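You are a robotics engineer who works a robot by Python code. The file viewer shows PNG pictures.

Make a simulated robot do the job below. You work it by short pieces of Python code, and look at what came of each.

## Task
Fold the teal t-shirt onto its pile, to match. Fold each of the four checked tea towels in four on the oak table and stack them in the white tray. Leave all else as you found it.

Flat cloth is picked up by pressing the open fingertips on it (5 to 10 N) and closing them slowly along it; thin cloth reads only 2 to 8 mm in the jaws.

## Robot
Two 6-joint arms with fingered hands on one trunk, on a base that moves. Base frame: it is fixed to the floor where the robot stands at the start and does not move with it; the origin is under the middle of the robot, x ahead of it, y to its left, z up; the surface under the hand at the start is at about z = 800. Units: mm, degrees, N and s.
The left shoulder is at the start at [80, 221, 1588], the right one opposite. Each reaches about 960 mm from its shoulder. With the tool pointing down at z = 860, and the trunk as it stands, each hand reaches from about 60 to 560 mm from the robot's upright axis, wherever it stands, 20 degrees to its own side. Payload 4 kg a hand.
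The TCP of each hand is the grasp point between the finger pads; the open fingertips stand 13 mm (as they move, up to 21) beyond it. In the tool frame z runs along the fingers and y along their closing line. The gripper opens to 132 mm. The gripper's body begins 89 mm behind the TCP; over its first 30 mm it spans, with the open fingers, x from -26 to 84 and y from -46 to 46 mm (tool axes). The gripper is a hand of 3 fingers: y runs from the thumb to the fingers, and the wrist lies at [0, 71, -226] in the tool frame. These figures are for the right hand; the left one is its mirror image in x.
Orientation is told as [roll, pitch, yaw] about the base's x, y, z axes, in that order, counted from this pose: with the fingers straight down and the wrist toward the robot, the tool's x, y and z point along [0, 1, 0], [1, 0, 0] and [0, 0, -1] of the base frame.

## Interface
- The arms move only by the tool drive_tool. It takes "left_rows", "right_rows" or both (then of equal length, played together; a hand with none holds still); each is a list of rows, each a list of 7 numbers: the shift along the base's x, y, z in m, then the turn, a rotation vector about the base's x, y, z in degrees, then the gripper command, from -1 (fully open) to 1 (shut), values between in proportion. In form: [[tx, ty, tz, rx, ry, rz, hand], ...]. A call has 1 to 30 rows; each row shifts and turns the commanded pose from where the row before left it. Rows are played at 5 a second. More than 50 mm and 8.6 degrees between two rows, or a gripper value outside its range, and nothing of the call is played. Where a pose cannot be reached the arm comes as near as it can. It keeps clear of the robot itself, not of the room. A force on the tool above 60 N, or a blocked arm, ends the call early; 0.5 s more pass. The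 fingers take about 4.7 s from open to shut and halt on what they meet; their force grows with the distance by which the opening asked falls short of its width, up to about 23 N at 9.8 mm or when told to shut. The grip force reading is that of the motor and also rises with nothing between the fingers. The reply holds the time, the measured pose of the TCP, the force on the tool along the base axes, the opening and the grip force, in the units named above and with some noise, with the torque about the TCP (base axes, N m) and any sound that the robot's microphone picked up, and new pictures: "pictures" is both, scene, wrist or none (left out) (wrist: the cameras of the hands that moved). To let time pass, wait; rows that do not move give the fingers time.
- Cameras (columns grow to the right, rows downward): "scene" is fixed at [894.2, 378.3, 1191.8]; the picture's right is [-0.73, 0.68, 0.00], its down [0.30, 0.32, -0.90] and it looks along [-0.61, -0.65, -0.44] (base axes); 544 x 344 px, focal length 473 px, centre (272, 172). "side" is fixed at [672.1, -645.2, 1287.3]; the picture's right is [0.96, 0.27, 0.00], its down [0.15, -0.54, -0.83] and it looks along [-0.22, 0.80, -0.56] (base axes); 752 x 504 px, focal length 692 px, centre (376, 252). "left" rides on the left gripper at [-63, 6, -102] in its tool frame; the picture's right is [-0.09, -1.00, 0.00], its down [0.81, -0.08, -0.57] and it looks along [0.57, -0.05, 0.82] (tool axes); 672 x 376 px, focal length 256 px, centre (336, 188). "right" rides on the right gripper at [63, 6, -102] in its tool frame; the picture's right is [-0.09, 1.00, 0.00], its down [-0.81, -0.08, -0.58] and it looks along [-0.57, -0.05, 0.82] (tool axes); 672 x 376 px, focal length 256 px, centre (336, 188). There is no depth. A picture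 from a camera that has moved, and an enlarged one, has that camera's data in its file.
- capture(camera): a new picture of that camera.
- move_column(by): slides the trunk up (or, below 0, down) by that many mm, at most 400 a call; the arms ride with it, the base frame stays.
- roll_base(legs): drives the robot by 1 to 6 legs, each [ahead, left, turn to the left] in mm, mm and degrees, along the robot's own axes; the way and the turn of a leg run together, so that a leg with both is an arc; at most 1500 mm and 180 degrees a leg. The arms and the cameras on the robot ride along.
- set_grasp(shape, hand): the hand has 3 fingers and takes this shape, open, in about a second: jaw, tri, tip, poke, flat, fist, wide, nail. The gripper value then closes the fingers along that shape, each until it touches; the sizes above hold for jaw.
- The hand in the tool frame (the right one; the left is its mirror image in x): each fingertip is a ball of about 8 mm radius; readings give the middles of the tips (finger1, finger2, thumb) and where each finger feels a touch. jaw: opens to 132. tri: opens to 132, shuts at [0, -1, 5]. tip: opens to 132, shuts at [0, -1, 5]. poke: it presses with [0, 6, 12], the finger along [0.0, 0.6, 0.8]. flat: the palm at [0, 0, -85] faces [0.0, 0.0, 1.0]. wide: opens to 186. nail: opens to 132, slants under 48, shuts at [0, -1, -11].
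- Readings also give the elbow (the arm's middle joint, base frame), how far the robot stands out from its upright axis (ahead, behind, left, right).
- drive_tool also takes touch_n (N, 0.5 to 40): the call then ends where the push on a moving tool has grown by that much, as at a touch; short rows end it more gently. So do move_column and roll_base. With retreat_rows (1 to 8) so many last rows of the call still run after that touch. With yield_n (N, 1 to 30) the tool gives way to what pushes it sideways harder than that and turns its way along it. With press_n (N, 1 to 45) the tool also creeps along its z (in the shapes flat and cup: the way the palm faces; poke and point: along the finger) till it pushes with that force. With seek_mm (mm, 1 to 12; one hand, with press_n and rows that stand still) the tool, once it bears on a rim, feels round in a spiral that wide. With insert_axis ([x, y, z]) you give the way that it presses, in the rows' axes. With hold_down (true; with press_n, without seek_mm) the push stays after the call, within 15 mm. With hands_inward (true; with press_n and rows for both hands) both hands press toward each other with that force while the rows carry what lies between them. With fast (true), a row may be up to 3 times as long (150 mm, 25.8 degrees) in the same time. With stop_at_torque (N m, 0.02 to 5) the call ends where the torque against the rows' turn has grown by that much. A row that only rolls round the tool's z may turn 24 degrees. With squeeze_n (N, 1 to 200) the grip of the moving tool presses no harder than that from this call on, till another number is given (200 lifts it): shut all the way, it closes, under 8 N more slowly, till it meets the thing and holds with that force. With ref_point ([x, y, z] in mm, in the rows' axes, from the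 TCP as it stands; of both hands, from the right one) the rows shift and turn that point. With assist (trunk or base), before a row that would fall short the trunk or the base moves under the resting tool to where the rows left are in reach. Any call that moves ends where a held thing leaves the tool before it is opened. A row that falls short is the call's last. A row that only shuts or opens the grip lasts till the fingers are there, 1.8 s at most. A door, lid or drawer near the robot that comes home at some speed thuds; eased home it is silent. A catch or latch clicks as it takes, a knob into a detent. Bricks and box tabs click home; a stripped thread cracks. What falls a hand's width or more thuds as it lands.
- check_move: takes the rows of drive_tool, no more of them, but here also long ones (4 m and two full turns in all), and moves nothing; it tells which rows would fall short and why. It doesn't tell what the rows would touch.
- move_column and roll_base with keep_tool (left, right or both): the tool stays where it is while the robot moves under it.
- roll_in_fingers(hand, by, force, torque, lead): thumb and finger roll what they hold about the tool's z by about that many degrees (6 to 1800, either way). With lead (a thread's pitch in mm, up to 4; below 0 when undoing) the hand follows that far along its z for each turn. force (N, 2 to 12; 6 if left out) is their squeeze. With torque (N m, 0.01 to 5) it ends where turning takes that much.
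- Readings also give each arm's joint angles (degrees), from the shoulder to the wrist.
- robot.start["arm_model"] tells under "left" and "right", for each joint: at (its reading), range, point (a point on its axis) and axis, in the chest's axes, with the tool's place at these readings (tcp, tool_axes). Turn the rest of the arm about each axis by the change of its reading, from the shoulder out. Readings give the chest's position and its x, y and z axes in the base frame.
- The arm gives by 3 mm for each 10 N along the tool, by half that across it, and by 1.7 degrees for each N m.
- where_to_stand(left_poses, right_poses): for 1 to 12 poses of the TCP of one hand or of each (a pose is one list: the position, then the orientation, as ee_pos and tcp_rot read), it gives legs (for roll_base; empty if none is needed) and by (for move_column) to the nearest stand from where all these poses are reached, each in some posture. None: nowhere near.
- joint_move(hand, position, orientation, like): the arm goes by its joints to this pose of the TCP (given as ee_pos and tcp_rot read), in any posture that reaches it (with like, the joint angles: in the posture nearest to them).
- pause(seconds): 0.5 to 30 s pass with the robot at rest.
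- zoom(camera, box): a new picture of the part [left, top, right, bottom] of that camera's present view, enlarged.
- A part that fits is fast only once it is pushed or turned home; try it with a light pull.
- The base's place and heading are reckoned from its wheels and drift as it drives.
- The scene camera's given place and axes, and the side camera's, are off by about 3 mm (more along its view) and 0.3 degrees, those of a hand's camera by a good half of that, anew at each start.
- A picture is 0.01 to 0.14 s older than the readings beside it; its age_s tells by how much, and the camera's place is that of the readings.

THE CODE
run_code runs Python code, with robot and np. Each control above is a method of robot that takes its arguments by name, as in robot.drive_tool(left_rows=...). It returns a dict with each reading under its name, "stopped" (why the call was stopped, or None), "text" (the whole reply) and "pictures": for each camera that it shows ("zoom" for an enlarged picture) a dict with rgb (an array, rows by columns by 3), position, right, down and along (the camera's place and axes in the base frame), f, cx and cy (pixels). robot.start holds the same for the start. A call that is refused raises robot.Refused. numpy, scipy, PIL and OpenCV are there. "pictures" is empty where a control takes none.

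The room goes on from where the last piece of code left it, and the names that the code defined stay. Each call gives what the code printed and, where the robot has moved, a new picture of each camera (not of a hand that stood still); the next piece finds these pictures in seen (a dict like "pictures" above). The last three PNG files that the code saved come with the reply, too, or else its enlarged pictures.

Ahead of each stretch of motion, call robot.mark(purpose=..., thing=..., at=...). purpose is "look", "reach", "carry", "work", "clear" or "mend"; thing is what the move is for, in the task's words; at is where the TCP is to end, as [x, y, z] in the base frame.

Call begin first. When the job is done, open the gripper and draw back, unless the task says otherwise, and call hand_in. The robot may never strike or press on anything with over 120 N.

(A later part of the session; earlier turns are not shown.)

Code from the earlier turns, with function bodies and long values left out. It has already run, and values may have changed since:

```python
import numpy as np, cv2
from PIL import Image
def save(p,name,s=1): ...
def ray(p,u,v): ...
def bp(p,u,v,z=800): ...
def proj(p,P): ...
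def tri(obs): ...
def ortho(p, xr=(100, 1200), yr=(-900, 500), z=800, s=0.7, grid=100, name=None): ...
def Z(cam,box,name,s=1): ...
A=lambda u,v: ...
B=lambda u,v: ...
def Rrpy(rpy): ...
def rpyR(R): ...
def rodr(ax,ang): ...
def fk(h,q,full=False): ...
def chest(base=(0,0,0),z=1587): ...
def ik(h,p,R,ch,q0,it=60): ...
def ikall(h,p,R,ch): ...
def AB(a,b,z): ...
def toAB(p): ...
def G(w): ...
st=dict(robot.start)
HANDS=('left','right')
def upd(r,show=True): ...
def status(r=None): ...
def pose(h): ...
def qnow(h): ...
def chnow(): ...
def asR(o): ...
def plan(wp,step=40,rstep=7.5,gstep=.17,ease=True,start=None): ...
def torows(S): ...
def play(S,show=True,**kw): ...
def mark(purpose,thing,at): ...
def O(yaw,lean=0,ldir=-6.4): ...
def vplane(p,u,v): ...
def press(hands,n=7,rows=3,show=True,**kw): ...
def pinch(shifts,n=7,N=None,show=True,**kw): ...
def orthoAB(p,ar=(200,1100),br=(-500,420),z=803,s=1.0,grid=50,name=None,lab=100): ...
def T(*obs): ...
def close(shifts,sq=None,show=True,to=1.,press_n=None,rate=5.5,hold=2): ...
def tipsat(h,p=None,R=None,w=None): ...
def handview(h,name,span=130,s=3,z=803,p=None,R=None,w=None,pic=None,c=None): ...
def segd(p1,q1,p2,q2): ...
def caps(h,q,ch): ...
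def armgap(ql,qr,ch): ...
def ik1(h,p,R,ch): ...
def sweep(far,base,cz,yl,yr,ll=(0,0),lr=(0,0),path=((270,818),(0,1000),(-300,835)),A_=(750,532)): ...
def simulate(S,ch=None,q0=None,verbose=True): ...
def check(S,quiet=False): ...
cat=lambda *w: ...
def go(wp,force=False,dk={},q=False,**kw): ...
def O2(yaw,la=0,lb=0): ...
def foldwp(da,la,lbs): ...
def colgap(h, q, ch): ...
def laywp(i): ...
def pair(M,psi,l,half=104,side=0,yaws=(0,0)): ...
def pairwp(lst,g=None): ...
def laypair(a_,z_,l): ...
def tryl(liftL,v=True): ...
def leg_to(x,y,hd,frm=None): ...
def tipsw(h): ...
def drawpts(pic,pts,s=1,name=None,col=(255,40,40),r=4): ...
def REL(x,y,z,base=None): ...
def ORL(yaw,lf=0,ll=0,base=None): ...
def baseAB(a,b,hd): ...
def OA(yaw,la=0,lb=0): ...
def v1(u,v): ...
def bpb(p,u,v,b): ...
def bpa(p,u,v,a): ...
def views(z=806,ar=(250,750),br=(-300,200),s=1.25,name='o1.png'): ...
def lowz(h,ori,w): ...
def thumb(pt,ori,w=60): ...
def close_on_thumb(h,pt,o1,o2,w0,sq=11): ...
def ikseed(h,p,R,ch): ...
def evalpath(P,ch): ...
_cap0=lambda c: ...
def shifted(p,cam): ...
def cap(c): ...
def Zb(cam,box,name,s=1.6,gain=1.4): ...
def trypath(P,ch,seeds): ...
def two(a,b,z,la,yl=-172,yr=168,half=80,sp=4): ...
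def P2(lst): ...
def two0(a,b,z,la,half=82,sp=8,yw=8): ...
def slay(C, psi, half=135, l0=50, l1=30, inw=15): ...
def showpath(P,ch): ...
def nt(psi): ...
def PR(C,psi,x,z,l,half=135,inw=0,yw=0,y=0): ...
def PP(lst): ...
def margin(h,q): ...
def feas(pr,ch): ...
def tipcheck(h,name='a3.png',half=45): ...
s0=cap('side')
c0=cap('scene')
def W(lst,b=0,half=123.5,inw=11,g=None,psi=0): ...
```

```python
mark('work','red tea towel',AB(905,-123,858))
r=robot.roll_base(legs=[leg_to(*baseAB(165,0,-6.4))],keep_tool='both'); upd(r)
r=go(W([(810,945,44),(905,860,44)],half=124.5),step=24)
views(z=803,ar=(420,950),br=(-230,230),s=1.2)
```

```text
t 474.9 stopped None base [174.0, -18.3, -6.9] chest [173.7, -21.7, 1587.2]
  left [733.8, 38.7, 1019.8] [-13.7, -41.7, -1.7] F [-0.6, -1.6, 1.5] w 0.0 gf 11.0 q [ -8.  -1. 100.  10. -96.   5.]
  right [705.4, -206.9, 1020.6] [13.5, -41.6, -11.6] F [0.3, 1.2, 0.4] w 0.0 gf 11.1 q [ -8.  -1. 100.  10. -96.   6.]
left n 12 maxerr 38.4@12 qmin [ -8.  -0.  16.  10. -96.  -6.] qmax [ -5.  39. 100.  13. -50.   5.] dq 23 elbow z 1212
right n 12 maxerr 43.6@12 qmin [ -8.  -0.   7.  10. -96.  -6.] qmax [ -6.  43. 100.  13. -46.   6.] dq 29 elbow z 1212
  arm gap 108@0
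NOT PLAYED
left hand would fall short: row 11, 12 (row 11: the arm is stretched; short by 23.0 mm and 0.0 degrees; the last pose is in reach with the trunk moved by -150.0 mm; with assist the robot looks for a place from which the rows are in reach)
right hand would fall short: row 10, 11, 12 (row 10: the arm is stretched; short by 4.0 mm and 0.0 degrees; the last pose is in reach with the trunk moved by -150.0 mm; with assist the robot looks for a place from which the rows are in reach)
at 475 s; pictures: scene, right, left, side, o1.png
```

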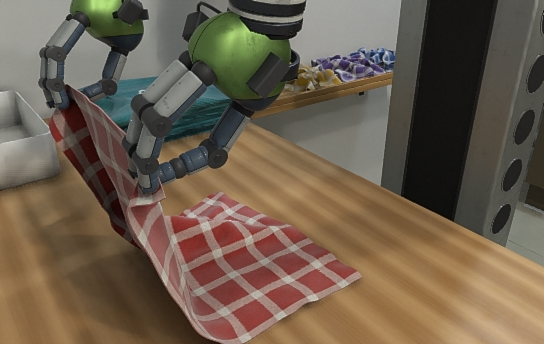

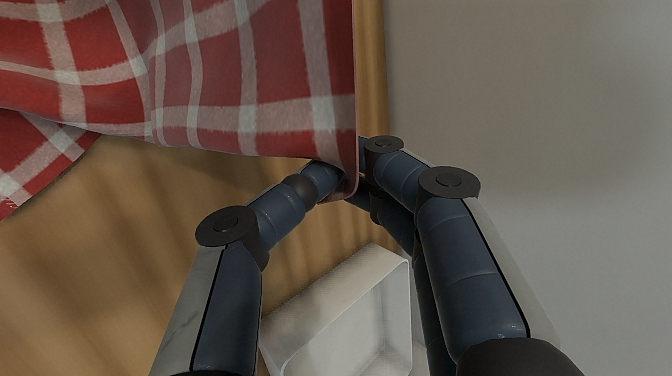

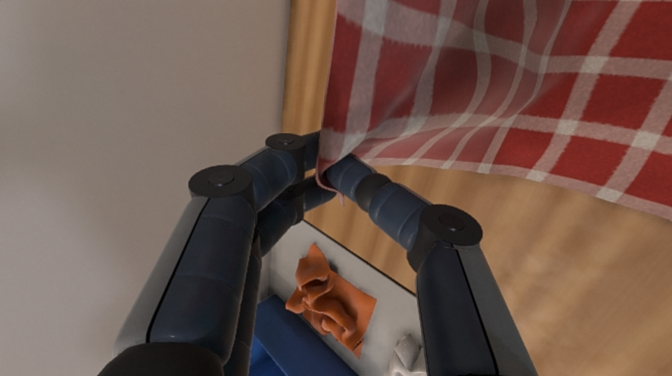

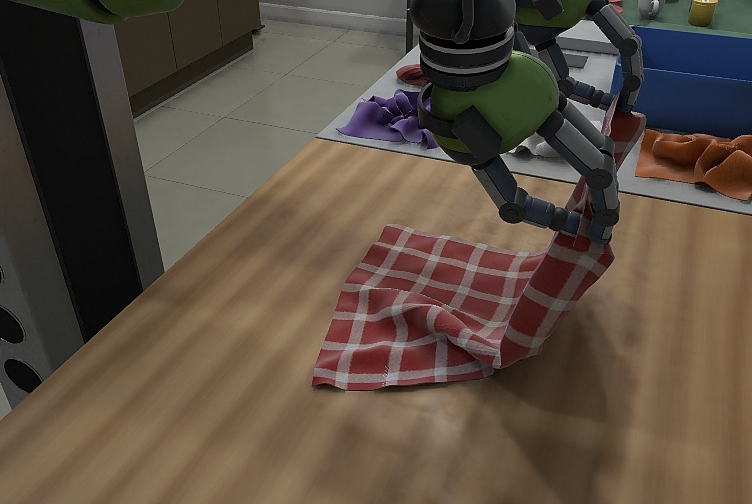

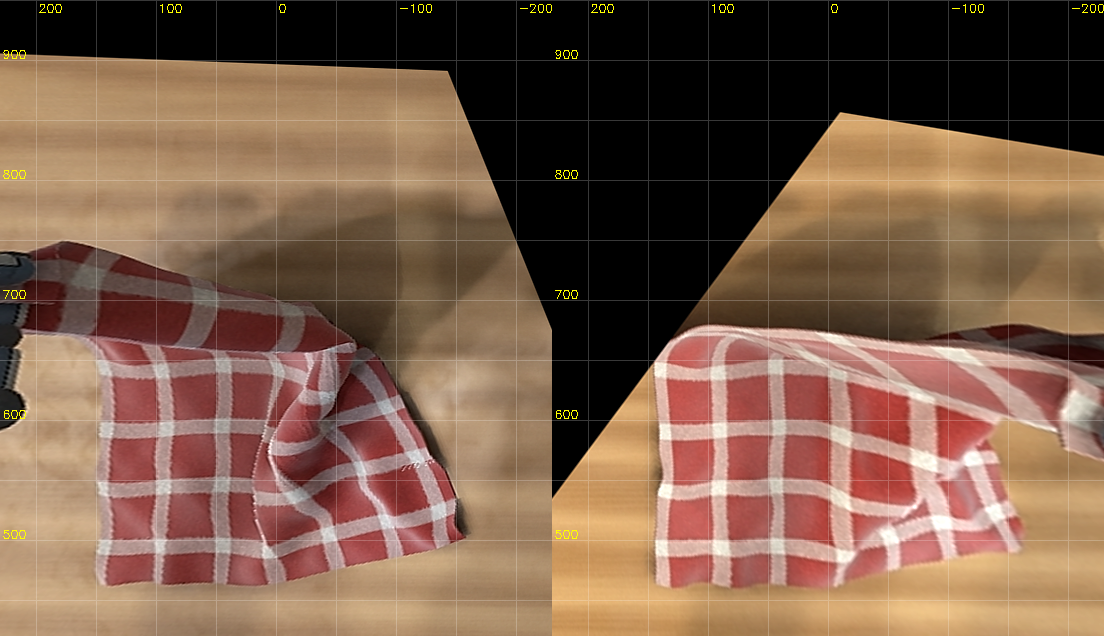

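```python
mark('work','red tea towel',AB(888,-123,888))
r=go(W([(810,955,50),(888,888,58)],half=124.5),step=24)
views(z=803,ar=(420,950),br=(-230,230),s=1.2)
```

```text
left n 10 maxerr 0.2@1 qmin [ -8.  -0.  27.   9. -96.  -7.] qmax [ -6.  30. 100.  13. -39.   5.] dq 13 elbow z 1212
right n 10 maxerr 0.2@1 qmin [ -8.  -0.  25.   9. -96.  -6.] qmax [ -7.  31. 100.  14. -38.   6.] dq 14 elbow z 1212
  arm gap 106@10
t 478.1 stopped None base [173.9, -18.3, -6.9] chest [175.5, -22.0, 1587.2]
  left [896.7, 24.9, 886.9] [-17.0, -57.5, 3.0] F [-1.3, -1.8, 2.1] w 0.0 gf 11.2 q [ -6.  28.  31.  13. -40.  -6.]
  right [869.2, -222.9, 886.6] [17.4, -57.5, -16.0] F [-0.9, 2.1, 0.6] w 0.0 gf 11.5 q [ -7.  29.  29.  13. -39.  -6.]
    left joints allow a turn about the tool's z of [60.0, -30.0]
    right joints allow a turn about the tool's z of [30.0, -60.0]
at 478 s; pictures: scene, right, left, side, o1.png
```

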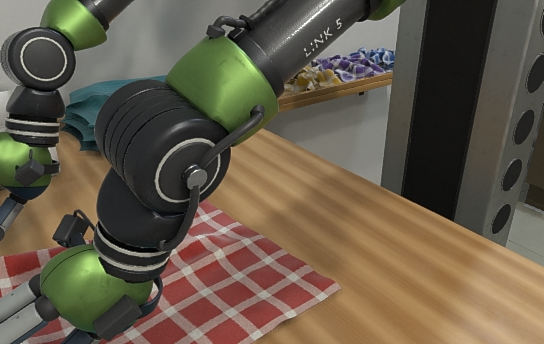

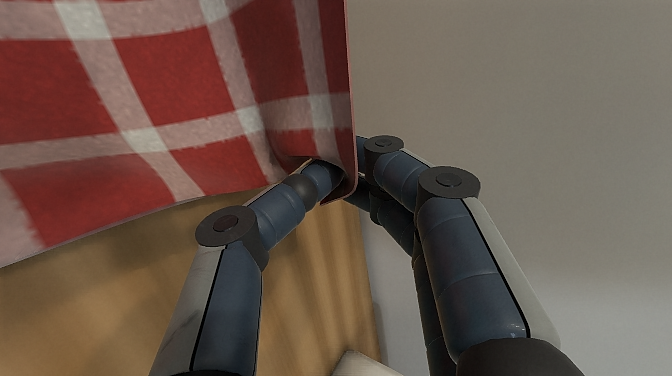

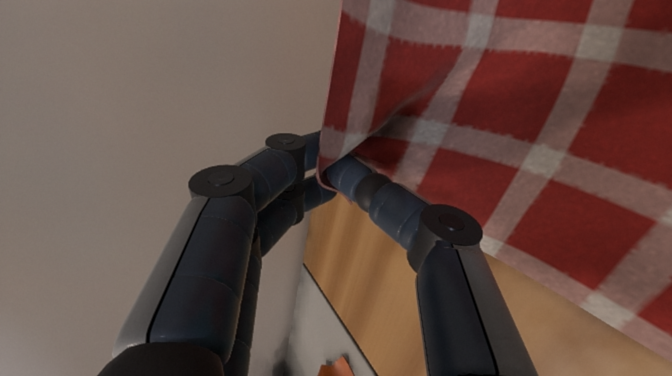

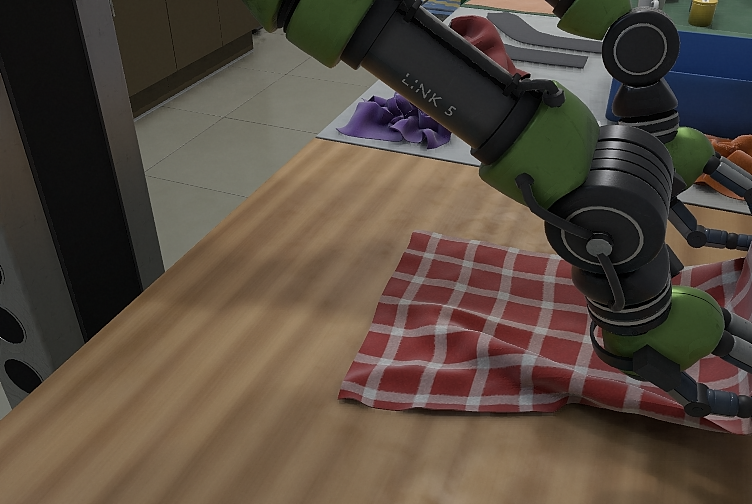

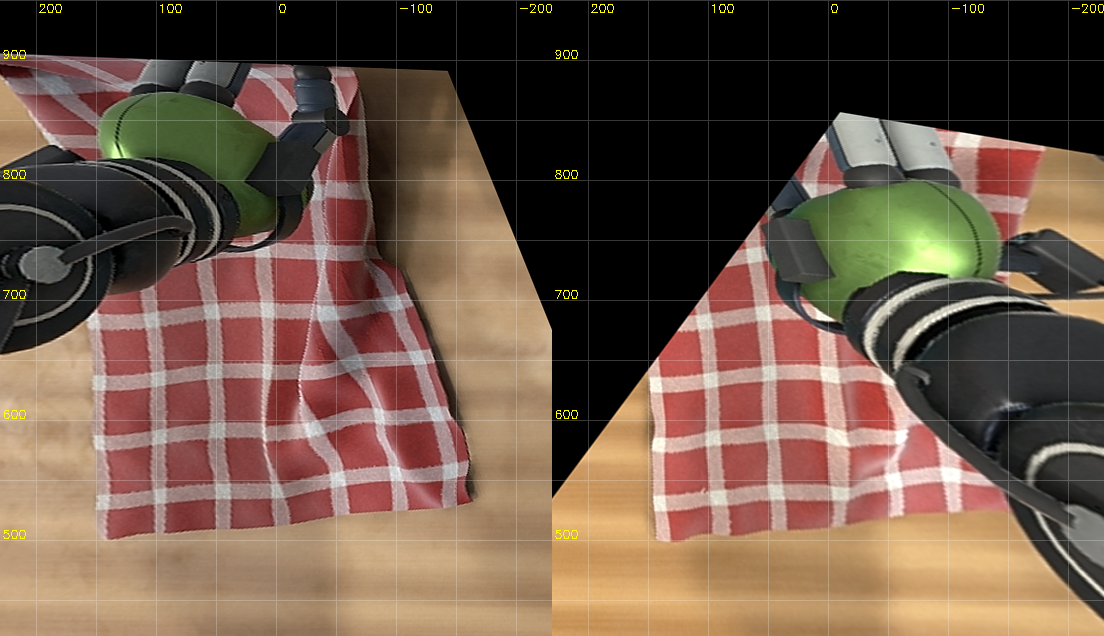

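```python
mark('work','red tea towel',AB(948,-123,888))
r=robot.roll_base(legs=[leg_to(*baseAB(236,-4,-6.4))]); upd(r)
views(z=803,ar=(480,950),br=(-230,230),s=1.2)
```

```text
t 480.4 stopped None base [228.7, -35.3, -6.3] chest [231.6, -33.6, 1587.2]
  left [953.6, 19.3, 888.4] [-16.9, -57.6, 3.4] F [-0.6, -1.5, 1.9] w 0.0 gf 11.2 q [ -6.  28.  31.  12. -40.  -6.]
  right [927.8, -228.0, 888.1] [17.4, -57.5, -15.5] F [-0.4, 2.2, 0.1] w 0.0 gf 11.3 q [ -7.  29.  29.  13. -40.  -6.]
at 481 s; pictures: scene, right, left, side, o1.png
```

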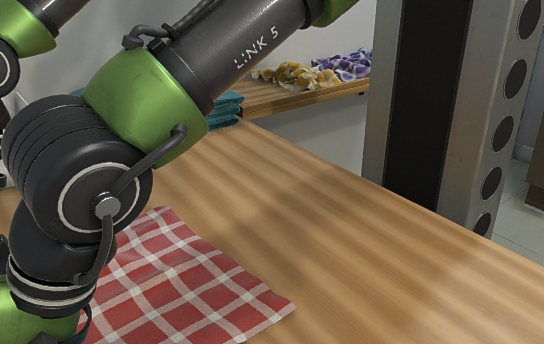

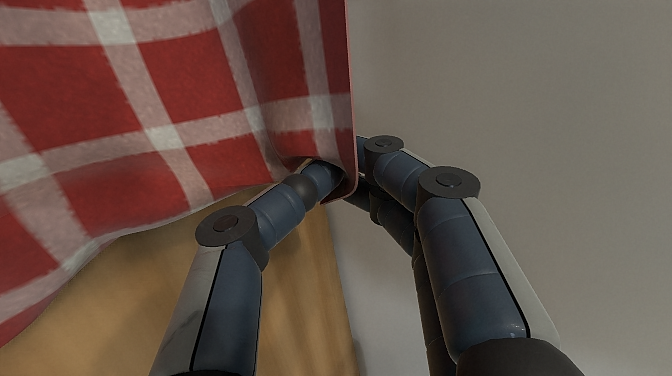

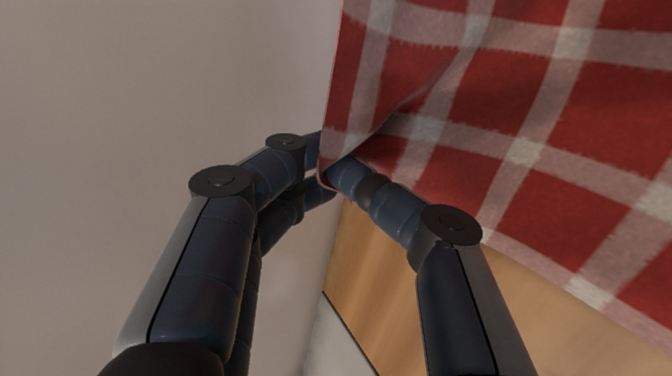

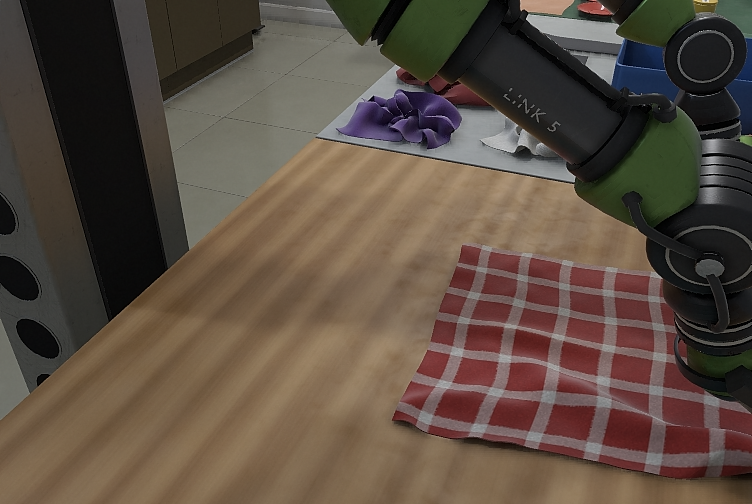

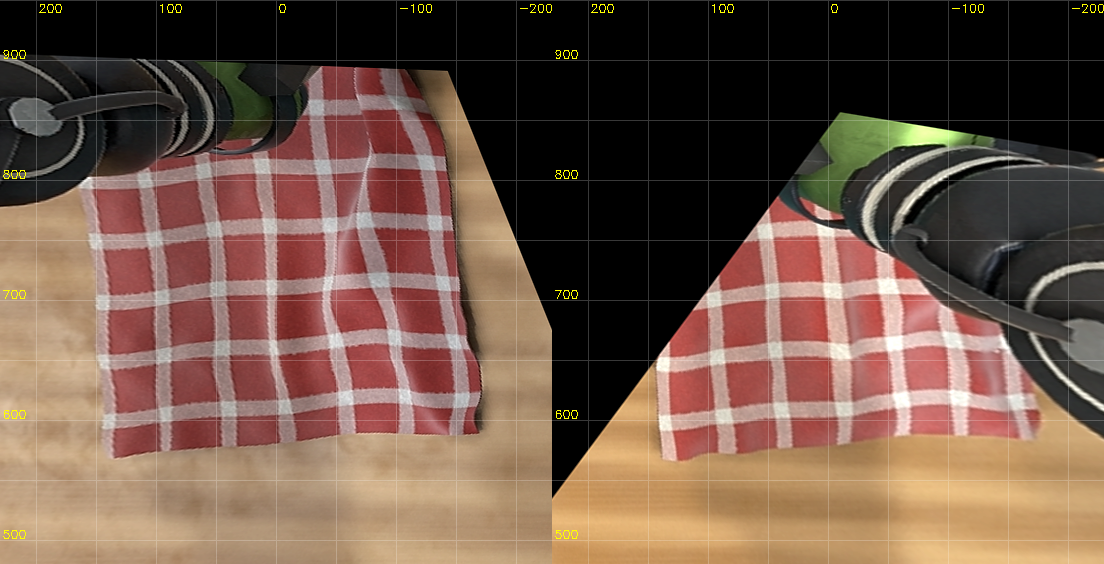

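```python
def W2(C,psi,lst,half=124,g=None):
    prs=[PR(C,psi,x,z,l,half=half,inw=inw) for x,z,l,inw in lst]
    return {h:[(x[h][0],x[h][1],g) for x in prs] for h in HANDS}
C=(578,-16); psi=3.7
wp=cat(W2((578,-5),1,[(330,930,52,11)]),W2((578,-12),2.5,[(245,945,45,10)]),W2(C,psi,[(155,922,38,9),(90,884,33,7),(55,860,30,6)]))
mark('work','red tea towel',wp['right'][-1][0])
r=go(wp,step=26)
views(z=804,ar=(500,880),br=(-230,200),s=1.4)
```

```text
left n 15 maxerr 0.2@15 qmin [-18. -13.  28.   8. -85.  -6.] qmax [ -6.  29.  91.  13. -39.  17.] dq 14 elbow z 1210
right n 15 maxerr 0.1@15 qmin [-13. -11.  25.   7. -86.  -6.] qmax [ -7.  31.  88.  14. -38.   6.] dq 14 elbow z 1211
  arm gap 90@15
t 484.3 stopped None base [228.9, -35.3, -6.3] chest [231.8, -33.9, 1587.2]
  left [634.7, 40.8, 859.5] [-6.5, -29.7, -1.1] F [-0.1, -0.9, 1.5] w 0.0 gf 11.2 q [-18. -13.  88.   9. -83.  17.]
  right [622.5, -207.3, 859.3] [6.8, -30.0, -4.3] F [0.2, 1.0, -0.1] w 0.0 gf 11.1 q [-13. -11.  87.   7. -84.   6.]
    left joints allow a turn about the tool's z of [200.0, -130.0]
    right joints allow a turn about the tool's z of [150.0, -180.0]
at 485 s; pictures: scene, right, left, side, o1.png
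```

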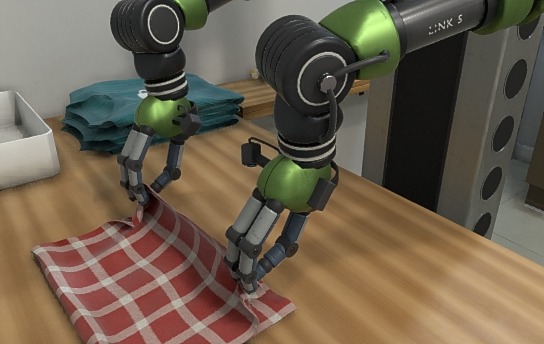

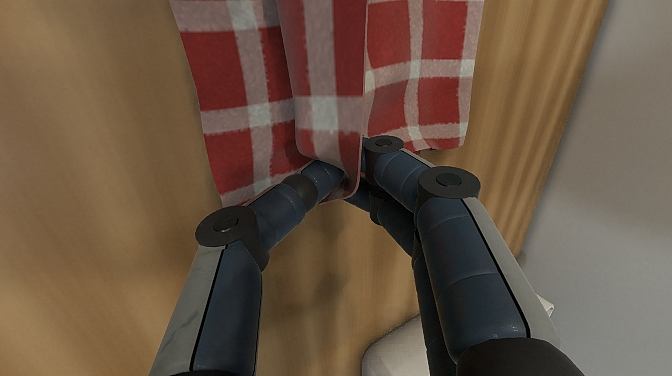

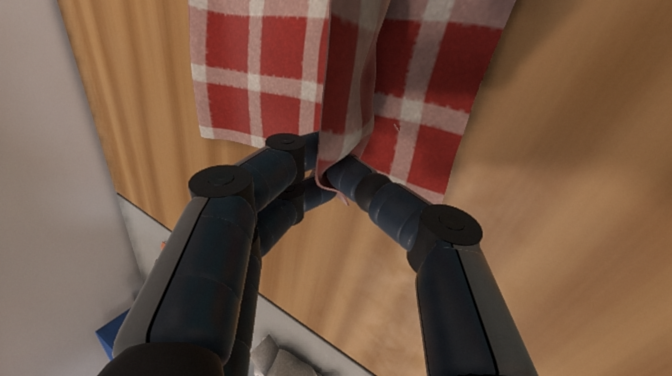

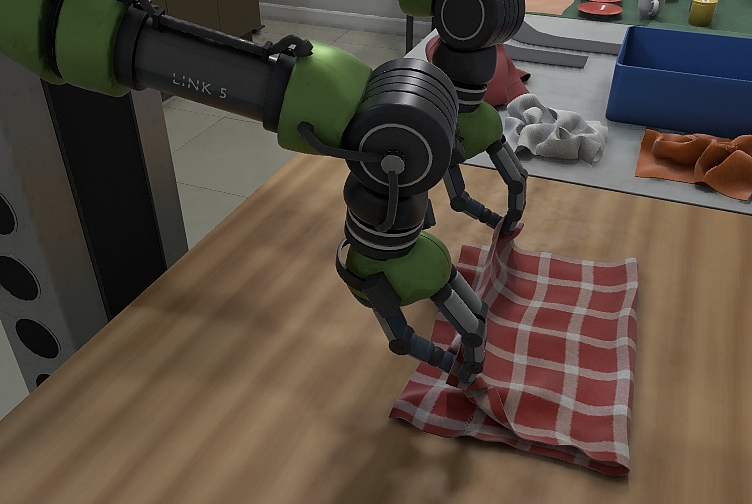

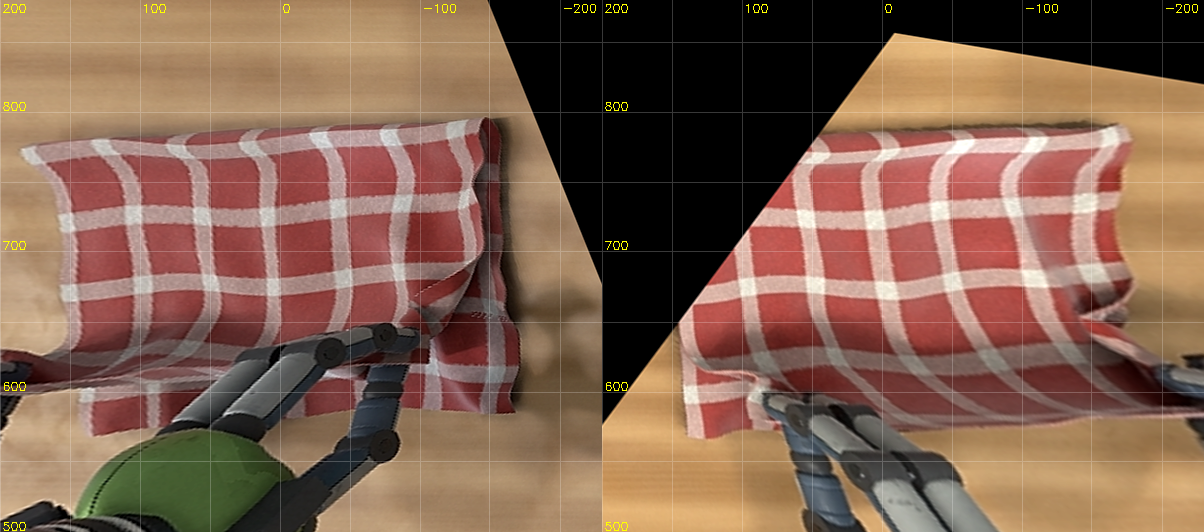

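```python
C=(577,-22); psi=3.3
wp=W2(C,psi,[(120,915,36,8),(203,975,44,10)])
mark('work','red tea towel',W2(C,psi,[(74,860,30,6)])['right'][0][0])
r=go(cat(wp,W2(C,psi,[(138,922,36,8),(74,860,30,6)])),step=24)
views(z=804,ar=(500,880),br=(-230,200),s=1.4)
```

```text
left n 16 maxerr 0.2@16 qmin [-17. -13.  85.   8. -88.  10.] qmax [-11.  -3.  94.   9. -83.  17.] dq 2 elbow z 1210
right n 16 maxerr 0.1@1 qmin [-12. -11.  84.   7. -89.   1.] qmax [ -7.  -1.  92.   9. -84.   5.] dq 2 elbow z 1211
  arm gap 90@16
t 488.5 stopped None base [228.9, -35.3, -6.3] chest [232.2, -33.9, 1587.2]
  left [651.7, 33.8, 859.7] [-6.9, -30.1, -1.1] F [-0.1, -1.0, 1.6] w 0.0 gf 11.2 q [-17. -11.  86.   9. -83.  17.]
  right [638.3, -213.5, 860.4] [6.7, -29.7, -5.1] F [0.3, 0.7, 0.2] w 0.0 gf 11.4 q [-11.  -9.  85.   7. -85.   5.]
    left joints allow a turn about the tool's z of [200.0, -130.0]
    right joints allow a turn about the tool's z of [150.0, -180.0]
at 489 s; pictures: scene, right, left, side, o1.png
```

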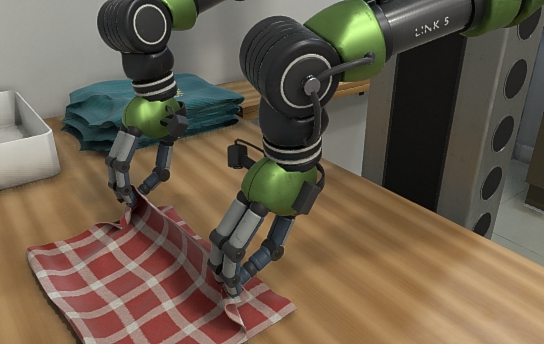

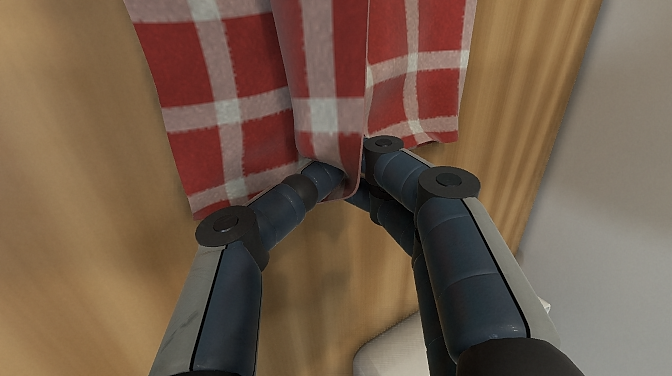

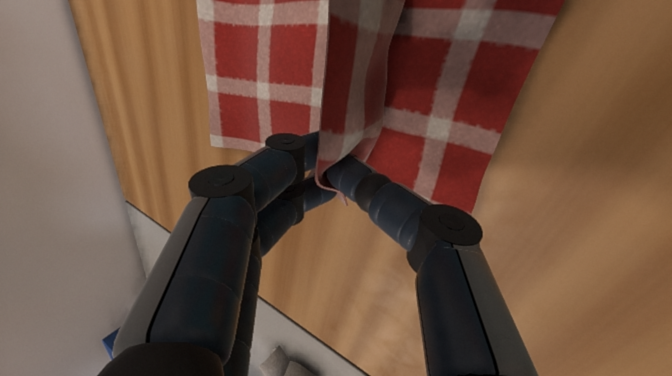

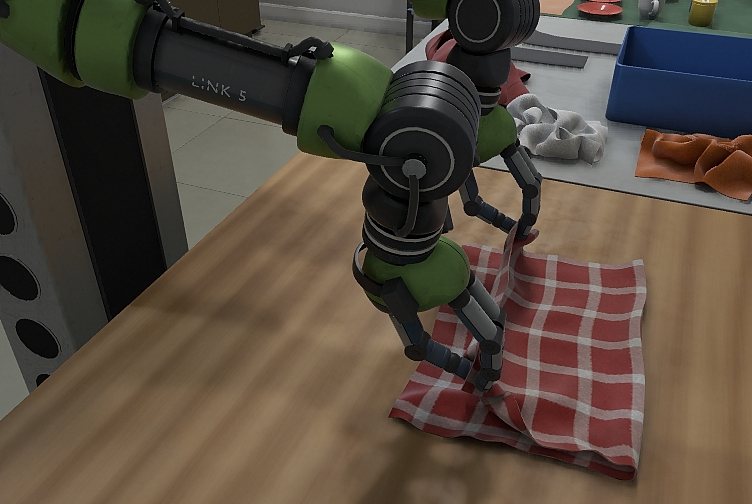

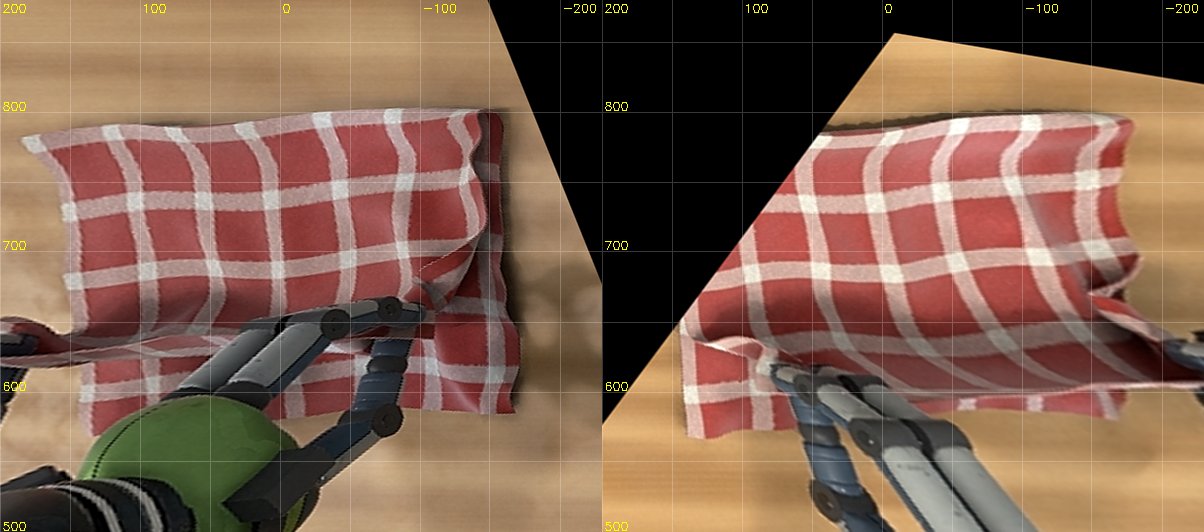

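```python
wp=W2(C,psi,[(44,828,30,4)],half=124.5)
r=go(wp,step=16,q=True)
mark('clear','red tea towel',AB(560,-150,900))
wp=cat(W2(C,psi,[(36,828,30,4)],half=124.5,g=G(22)),W2(C,psi,[(5,834,30,4)],half=126,g=G(34)),W2(C,psi,[(-25,890,28,4)],half=130,g=G(44)))
r=go(wp,step=16,gstep=.12,q=True)
views(z=804,ar=(500,880),br=(-230,200),s=1.4)
```

```text
t 493.8 stopped None base [228.9, -35.3, -6.3] chest [231.9, -33.8, 1587.2]
  left [621.4, 35.2, 828.1] [-4.4, -29.9, -1.9] F [-0.2, -0.8, 1.4] w 0.0 gf 11.4 q [-21. -12.  82.   8. -78.  21.]
  right [608.0, -213.6, 827.8] [4.3, -30.1, -4.5] F [0.6, 0.8, 0.3] w 0.0 gf 10.9 q [-14. -12.  81.   5. -79.   8.]
    left joints allow a turn about the tool's z of [200.0, -120.0]
    right joints allow a turn about the tool's z of [150.0, -180.0]
t 496.5 stopped None base [228.9, -35.3, -6.3] chest [231.0, -33.7, 1587.2]
  left [552.5, 45.8, 890.4] [-4.2, -28.2, -2.0] F [-0.5, -0.3, 0.7] w 43.7 gf 0.1 q [-27. -24. 102.   9. -87.  27.]
  right [538.8, -214.8, 890.7] [4.1, -28.1, -3.9] F [0.0, 0.3, -0.7] w 43.6 gf 0.1 q [-15. -24. 102.   6. -89.  10.]
    left joints allow a turn about the tool's z of [220.0, -120.0]
    right joints allow a turn about the tool's z of [150.0, -190.0]
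at 497 s; pictures: scene, right, left, side, o1.png
```

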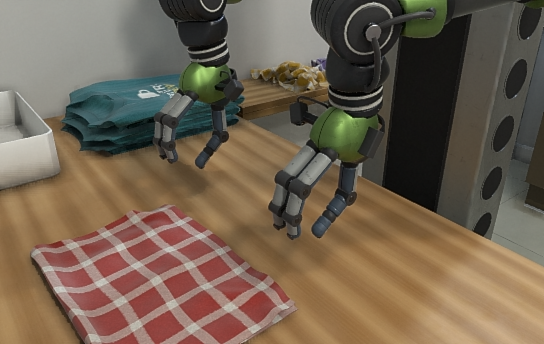

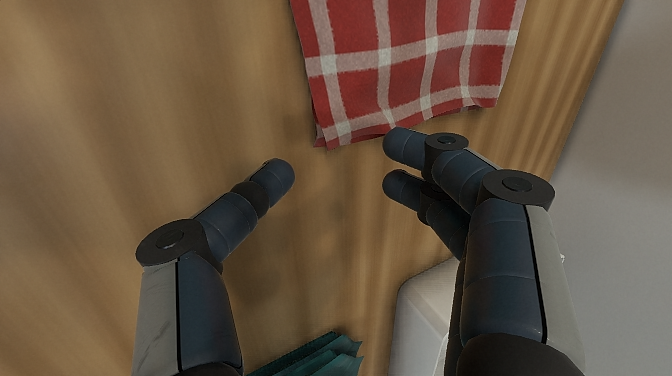

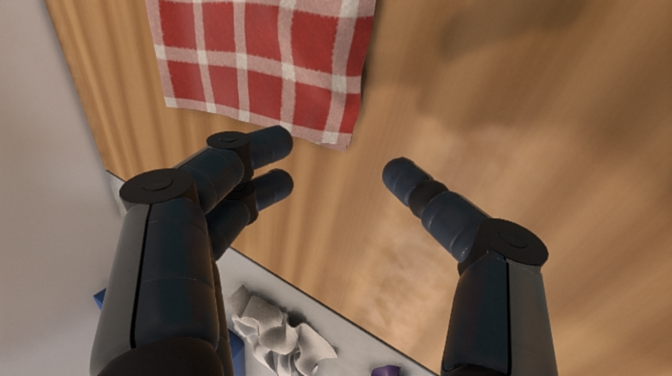

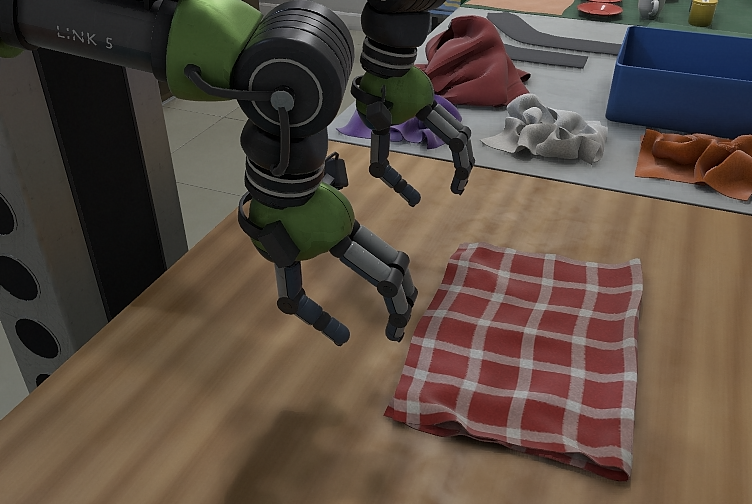

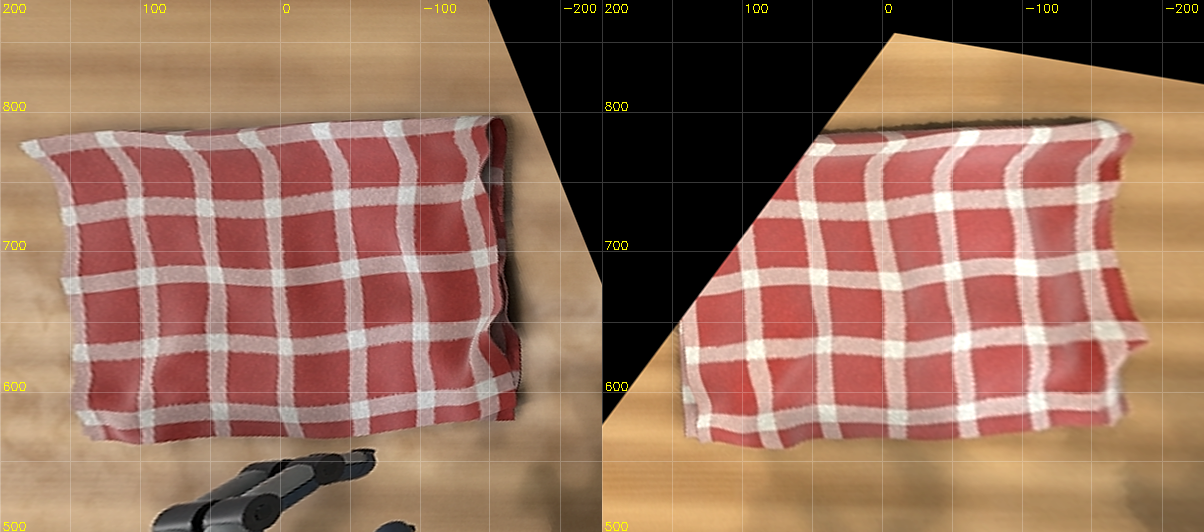

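```python
c=np.array([680,-10]); 
mark('reach','red tea towel',AB(*c,820))
r=go({'left':[(AB(620,50,885),OA(50,12,-2),G(95)),(AB(675,-6,850),OA(90,1,0),G(128)),(AB(*c,821),OA(92.5,0,0),G(128))],
      'right':[(AB(565,-180,900),OA(3,25,4),G(50)),(AB(580,-215,905),OA(2,18,6),G(56)),(AB(585,-222,905),OA(2,15,6),G(58))]},step=26,rstep=8.2)
if r is not None:
    r=press(['left'],3.5,rows=3); print(st['left_fingertips'])
```

```text
left n 14 maxerr 0.0@13 qmin [-27. -24.  55.   9. -90.  27.] qmax [-19.  10. 102.  45. -55.  93.] dq 7 elbow z 1211
right n 14 maxerr 0.1@14 qmin [ -15.  -23.   98.    3. -109.   -7.] qmax [  3. -14. 103.   6. -89.  10.] dq 3 elbow z 1214
  arm gap 90@2
t 499.9 stopped None base [228.9, -35.3, -6.3] chest [232.5, -34.5, 1587.2]
  left [674.6, -86.3, 820.4] [0.0, -0.1, 86.1] F [0.1, -0.7, 0.5] w 128.9 gf 0.0 q [-23.  10.  56.  45. -55.  92.]
  right [556.9, -285.6, 904.9] [6.0, -15.1, -5.1] F [-0.3, 0.3, 0.1] w 57.4 gf 0.0 q [   4.  -14.   98.    3. -109.   -7.]
    left joints allow a turn about the tool's z of [70.0, -50.0]
    right joints allow a turn about the tool's z of [120.0, -160.0]
t 500.9 stopped None base [228.9, -35.3, -6.3] chest [232.4, -34.5, 1587.2]
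  left [674.9, -85.8, 817.5] [0.1, -0.1, 86.1] F [-0.4, -0.2, 0.5] w 128.9 gf 0.0 q [-23.  10.  55.  45. -55.  92.]
  right [557.0, -285.6, 904.9] [6.0, -15.0, -5.1] F [-0.3, 0.1, -0.1] w 57.4 gf 0.2 q [   4.  -14.   98.    3. -109.   -7.]
    left_mean force [-0.27, -0.06, 0.4]
    right_mean force [-0.31, 0.38, -0.13]
    left joints allow a turn about the tool's z of [70.0, -50.0]
[[-13.0, 71.7, 4.7], [11.7, 71.6, 4.2], [0.1, -73.3, 4.2]]
at 501 s; pictures: scene, right, left, side
```

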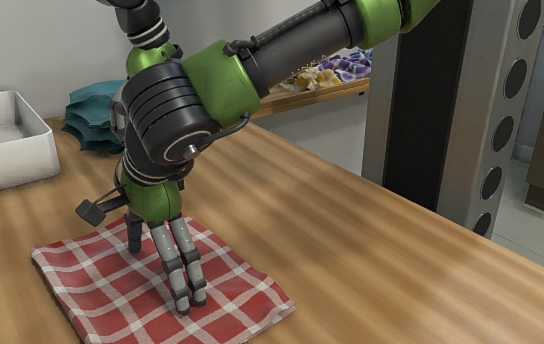

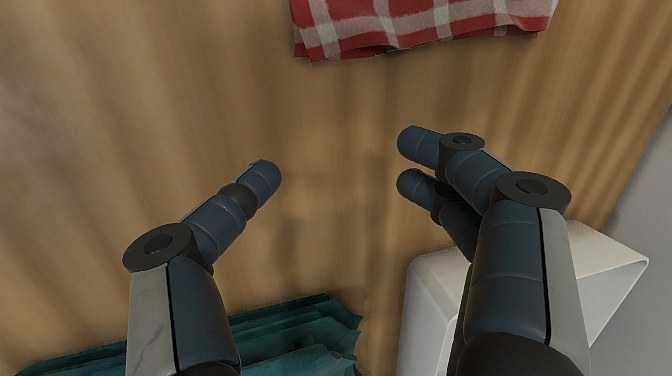

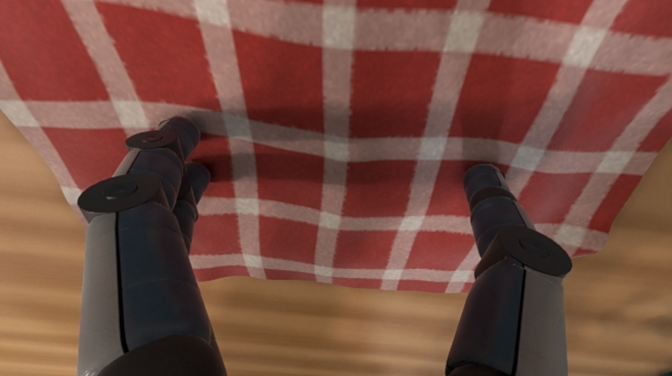

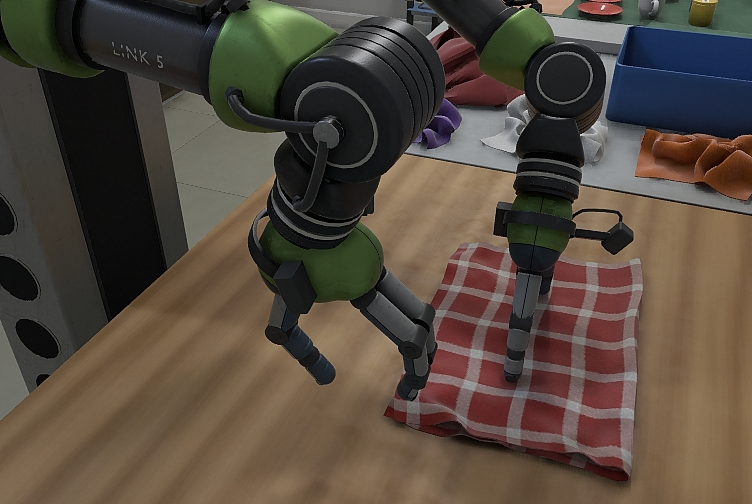

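```python
mark('work','red tea towel',AB(635,-15,815))
r=press(['left'],5,rows=3,show=False); print(st['left_ee_pos'],st['left_force'])
z=st['left_ee_pos'][2]
if st['left_force'][2]>2:
    r=go({'left':[(AB(635,-15,z),OA(0,0,0),None)]},step=20,rstep=7,dk=dict(press_n=3.5))
    views(z=804,ar=(430,860),br=(-230,200),s=1.3)
```

```text
[674.9, -86.7, 814.5] [-0.9, 0.3, 5.1]
left n 15 maxerr 0.1@15 qmin [-30.  11.  29.  19. -91.  24.] qmax [-23.  26.  52.  46. -54.  91.] dq 5 elbow z 1227
  arm gap 100@15
t 505.6 stopped None base [228.9, -35.3, -6.3] chest [232.3, -34.6, 1587.2]
  left [629.5, -86.0, 814.6] [-0.3, 0.0, -6.5] F [1.1, 0.5, 4.4] w 129.2 gf 0.0 q [-30.  24.  32.  19. -92.  24.]
  right [556.9, -285.6, 904.9] [6.0, -15.0, -5.1] F [-0.6, 0.2, 0.0] w 57.4 gf 0.1 q [   4.  -14.   98.    3. -109.   -7.]
    left joints allow a turn about the tool's z of [210.0, -140.0]
at 506 s; pictures: scene, left, side, o1.png
```

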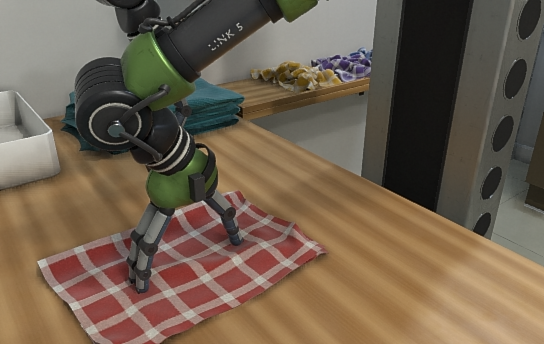

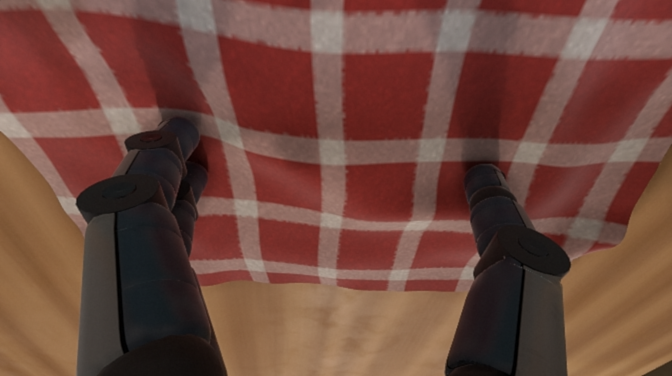

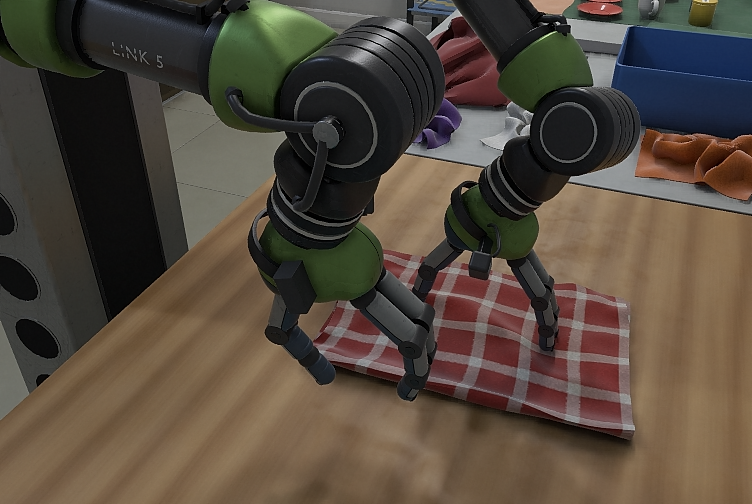

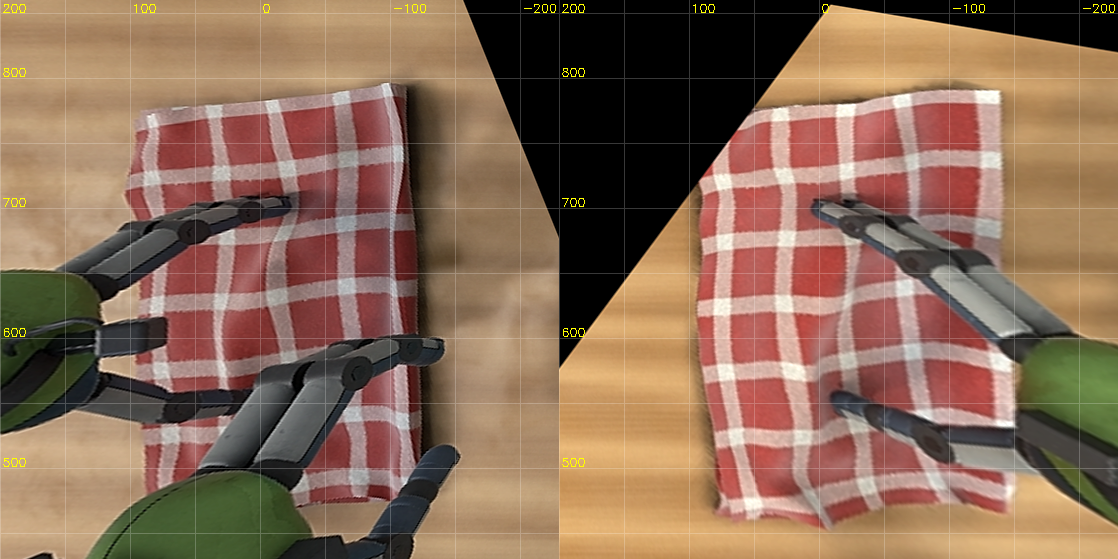

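```python
ims=[orthoAB(cap(c),z=805,ar=(440,820),br=(-170,130),s=1.45) for c in ('left','right','scene')]
Image.fromarray(np.hstack(ims)).save('o1.png')
```

```text
at 506 s; pictures: o1.png
```

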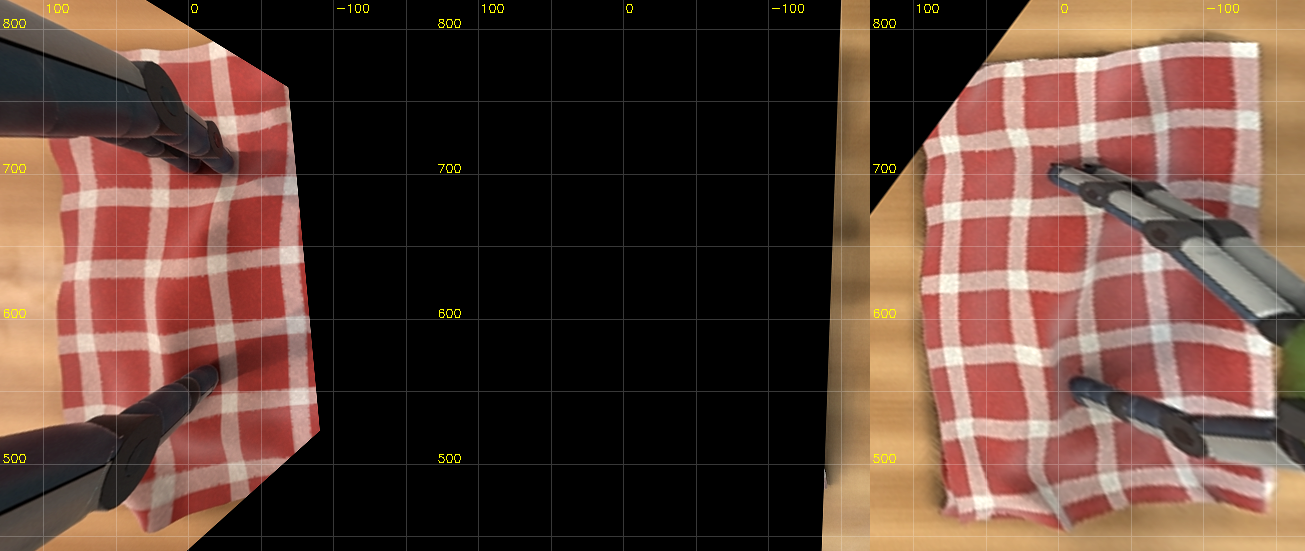

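```python
OFF=AB(5,-14,0)-AB(0,0,0)
def PR(C,psi,x,z,l,half=135,inw=0,yw=0,y=0,ys=0):
    n,t=nt(psi); o={}
    for h,s in (('left',1),('right',-1)):
        p=np.array(C,float)+x*n+(y+s*half)*t; v=l*n-s*inw*t
        o[h]=(AB(p[0],p[1],z),OA(psi-s*yw+ys,v[0],v[1]))
    return o
ch=chnow(); C2=(634,-25.5)
for inw in (8,10,12):
    print(inw,[((yw,ys),feas(PR(C2,3,0,816,1.5,half=77.5,inw=inw,yw=yw,ys=ys),ch)) for yw,ys in ((0,0),(8,0),(-8,0),(0,10))])
for z,l in ((900,8),(960,18),(1000,25),(1000,32)): print(z,l,feas(PR(C2,3,0,z,l,half=77.5,inw=11),ch))
```

```text
8 [((0, 0), (5, 159, 15)), ((8, 0), (5, 159, 14)), ((-8, 0), (8, 158, 15)), ((0, 10), (13, 158, 14))]
10 [((0, 0), (13, 159, 15)), ((8, 0), (13, 158, 15)), ((-8, 0), (16, 158, 15)), ((0, 10), (20, 158, 15))]
12 [((0, 0), (21, 158, 15)), ((8, 0), (21, 158, 15)), ((-8, 0), (24, 158, 15)), ((0, 10), (27, 158, 15))]
900 8 (17, 134, 3)
960 18 (17, 106, 2)
1000 25 (16, 91, 3)
1000 32 (16, 81, 12)
at 506 s; pictures: none, as the robot has not moved
```

```python
C2=(634,-25.5); ps2=3
g1=PR(C2,ps2,0,836,2,half=79,inw=10); g2=PR(C2,ps2,0,820,1.5,half=77.5,inw=10)
mark('reach','red tea towel',g2['right'][0])
r=go({'left':[(AB(634,-8,836),OA(1,1,-2),G(112)),(AB(631,30,842),OA(2,2,-7),G(80)),g1['left']+(G(58),),g2['left']+(G(56),)],
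      'right':[(AB(595,-205,895),OA(2,13,7),G(57)),(AB(620,-150,865),OA(3,6,9),G(56)),g1['right']+(G(56),),g2['right']+(G(56),)]},step=22,gstep=.2)
if r is not None:
    r=press(HANDS,7,rows=5)
    for h in HANDS: print(st[h+'_fingertips'],[toAB(t).round(1) for t in tipsat(h)])
```

```text
left n 9 maxerr 0.2@8 qmin [ -30.    9.   29.   19. -103.   13.] qmax [-17.  26.  60.  20. -91.  26.] dq 10 elbow z 1223
right n 9 maxerr 0.2@1 qmin [ -13.  -14.   53.    3. -110.   -7.] qmax [   4.   11.   97.   14. -101.    5.] dq 7 elbow z 1211
  arm gap 13@9
t 508.1 stopped None base [228.9, -35.3, -6.3] chest [233.5, -34.3, 1587.2]
  left [631.4, -17.0, 819.1] [-9.7, -1.1, -3.5] F [0.0, -0.2, 0.0] w 55.4 gf 0.0 q [-18.  10.  54.  20. -99.  14.]
  right [622.6, -173.2, 819.7] [9.9, -1.5, -3.7] F [0.1, -0.6, 0.5] w 56.3 gf 0.1 q [ -13.   11.   54.   14. -102.    5.]
    left joints allow a turn about the tool's z of [190.0, -140.0]
    right joints allow a turn about the tool's z of [160.0, -180.0]
t 509.3 stopped None base [228.9, -35.3, -6.3] chest [232.0, -33.9, 1587.3]
  left [631.9, -17.9, 816.7] [-9.7, -1.3, -3.5] F [0.0, 0.5, 7.2] w 55.8 gf 0.1 q [-18.  11.  53.  20. -98.  13.]
  right [623.9, -172.6, 816.6] [9.8, -1.8, -3.7] F [-0.5, -1.8, 7.8] w 56.2 gf 0.0 q [ -13.   11.   52.   14. -100.    5.]
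    left_mean force [-0.03, 0.47, 4.48]
    right_mean force [-0.06, -0.87, 4.19]
    left joints allow a turn about the tool's z of [190.0, -140.0]
    right joints allow a turn about the tool's z of [160.0, -170.0]
[[-12.0, 35.4, 4.9], [11.9, 36.5, 5.2], [-0.3, -36.8, 3.7]] [array([665.9,  65.5, 810.6]), array([667. ,  41.8, 814.6]), array([593.2,  50.1, 811.9])]
[[12.4, 36.1, 4.9], [-11.3, 36.1, 5.2], [0.3, -36.8, 3.7]] [array([675.3, -87.6, 814.9]), array([ 676.5, -111.2,  810.8]), array([ 602.3, -103. ,  811.5])]
at 509 s; pictures: scene, right, left, side
```

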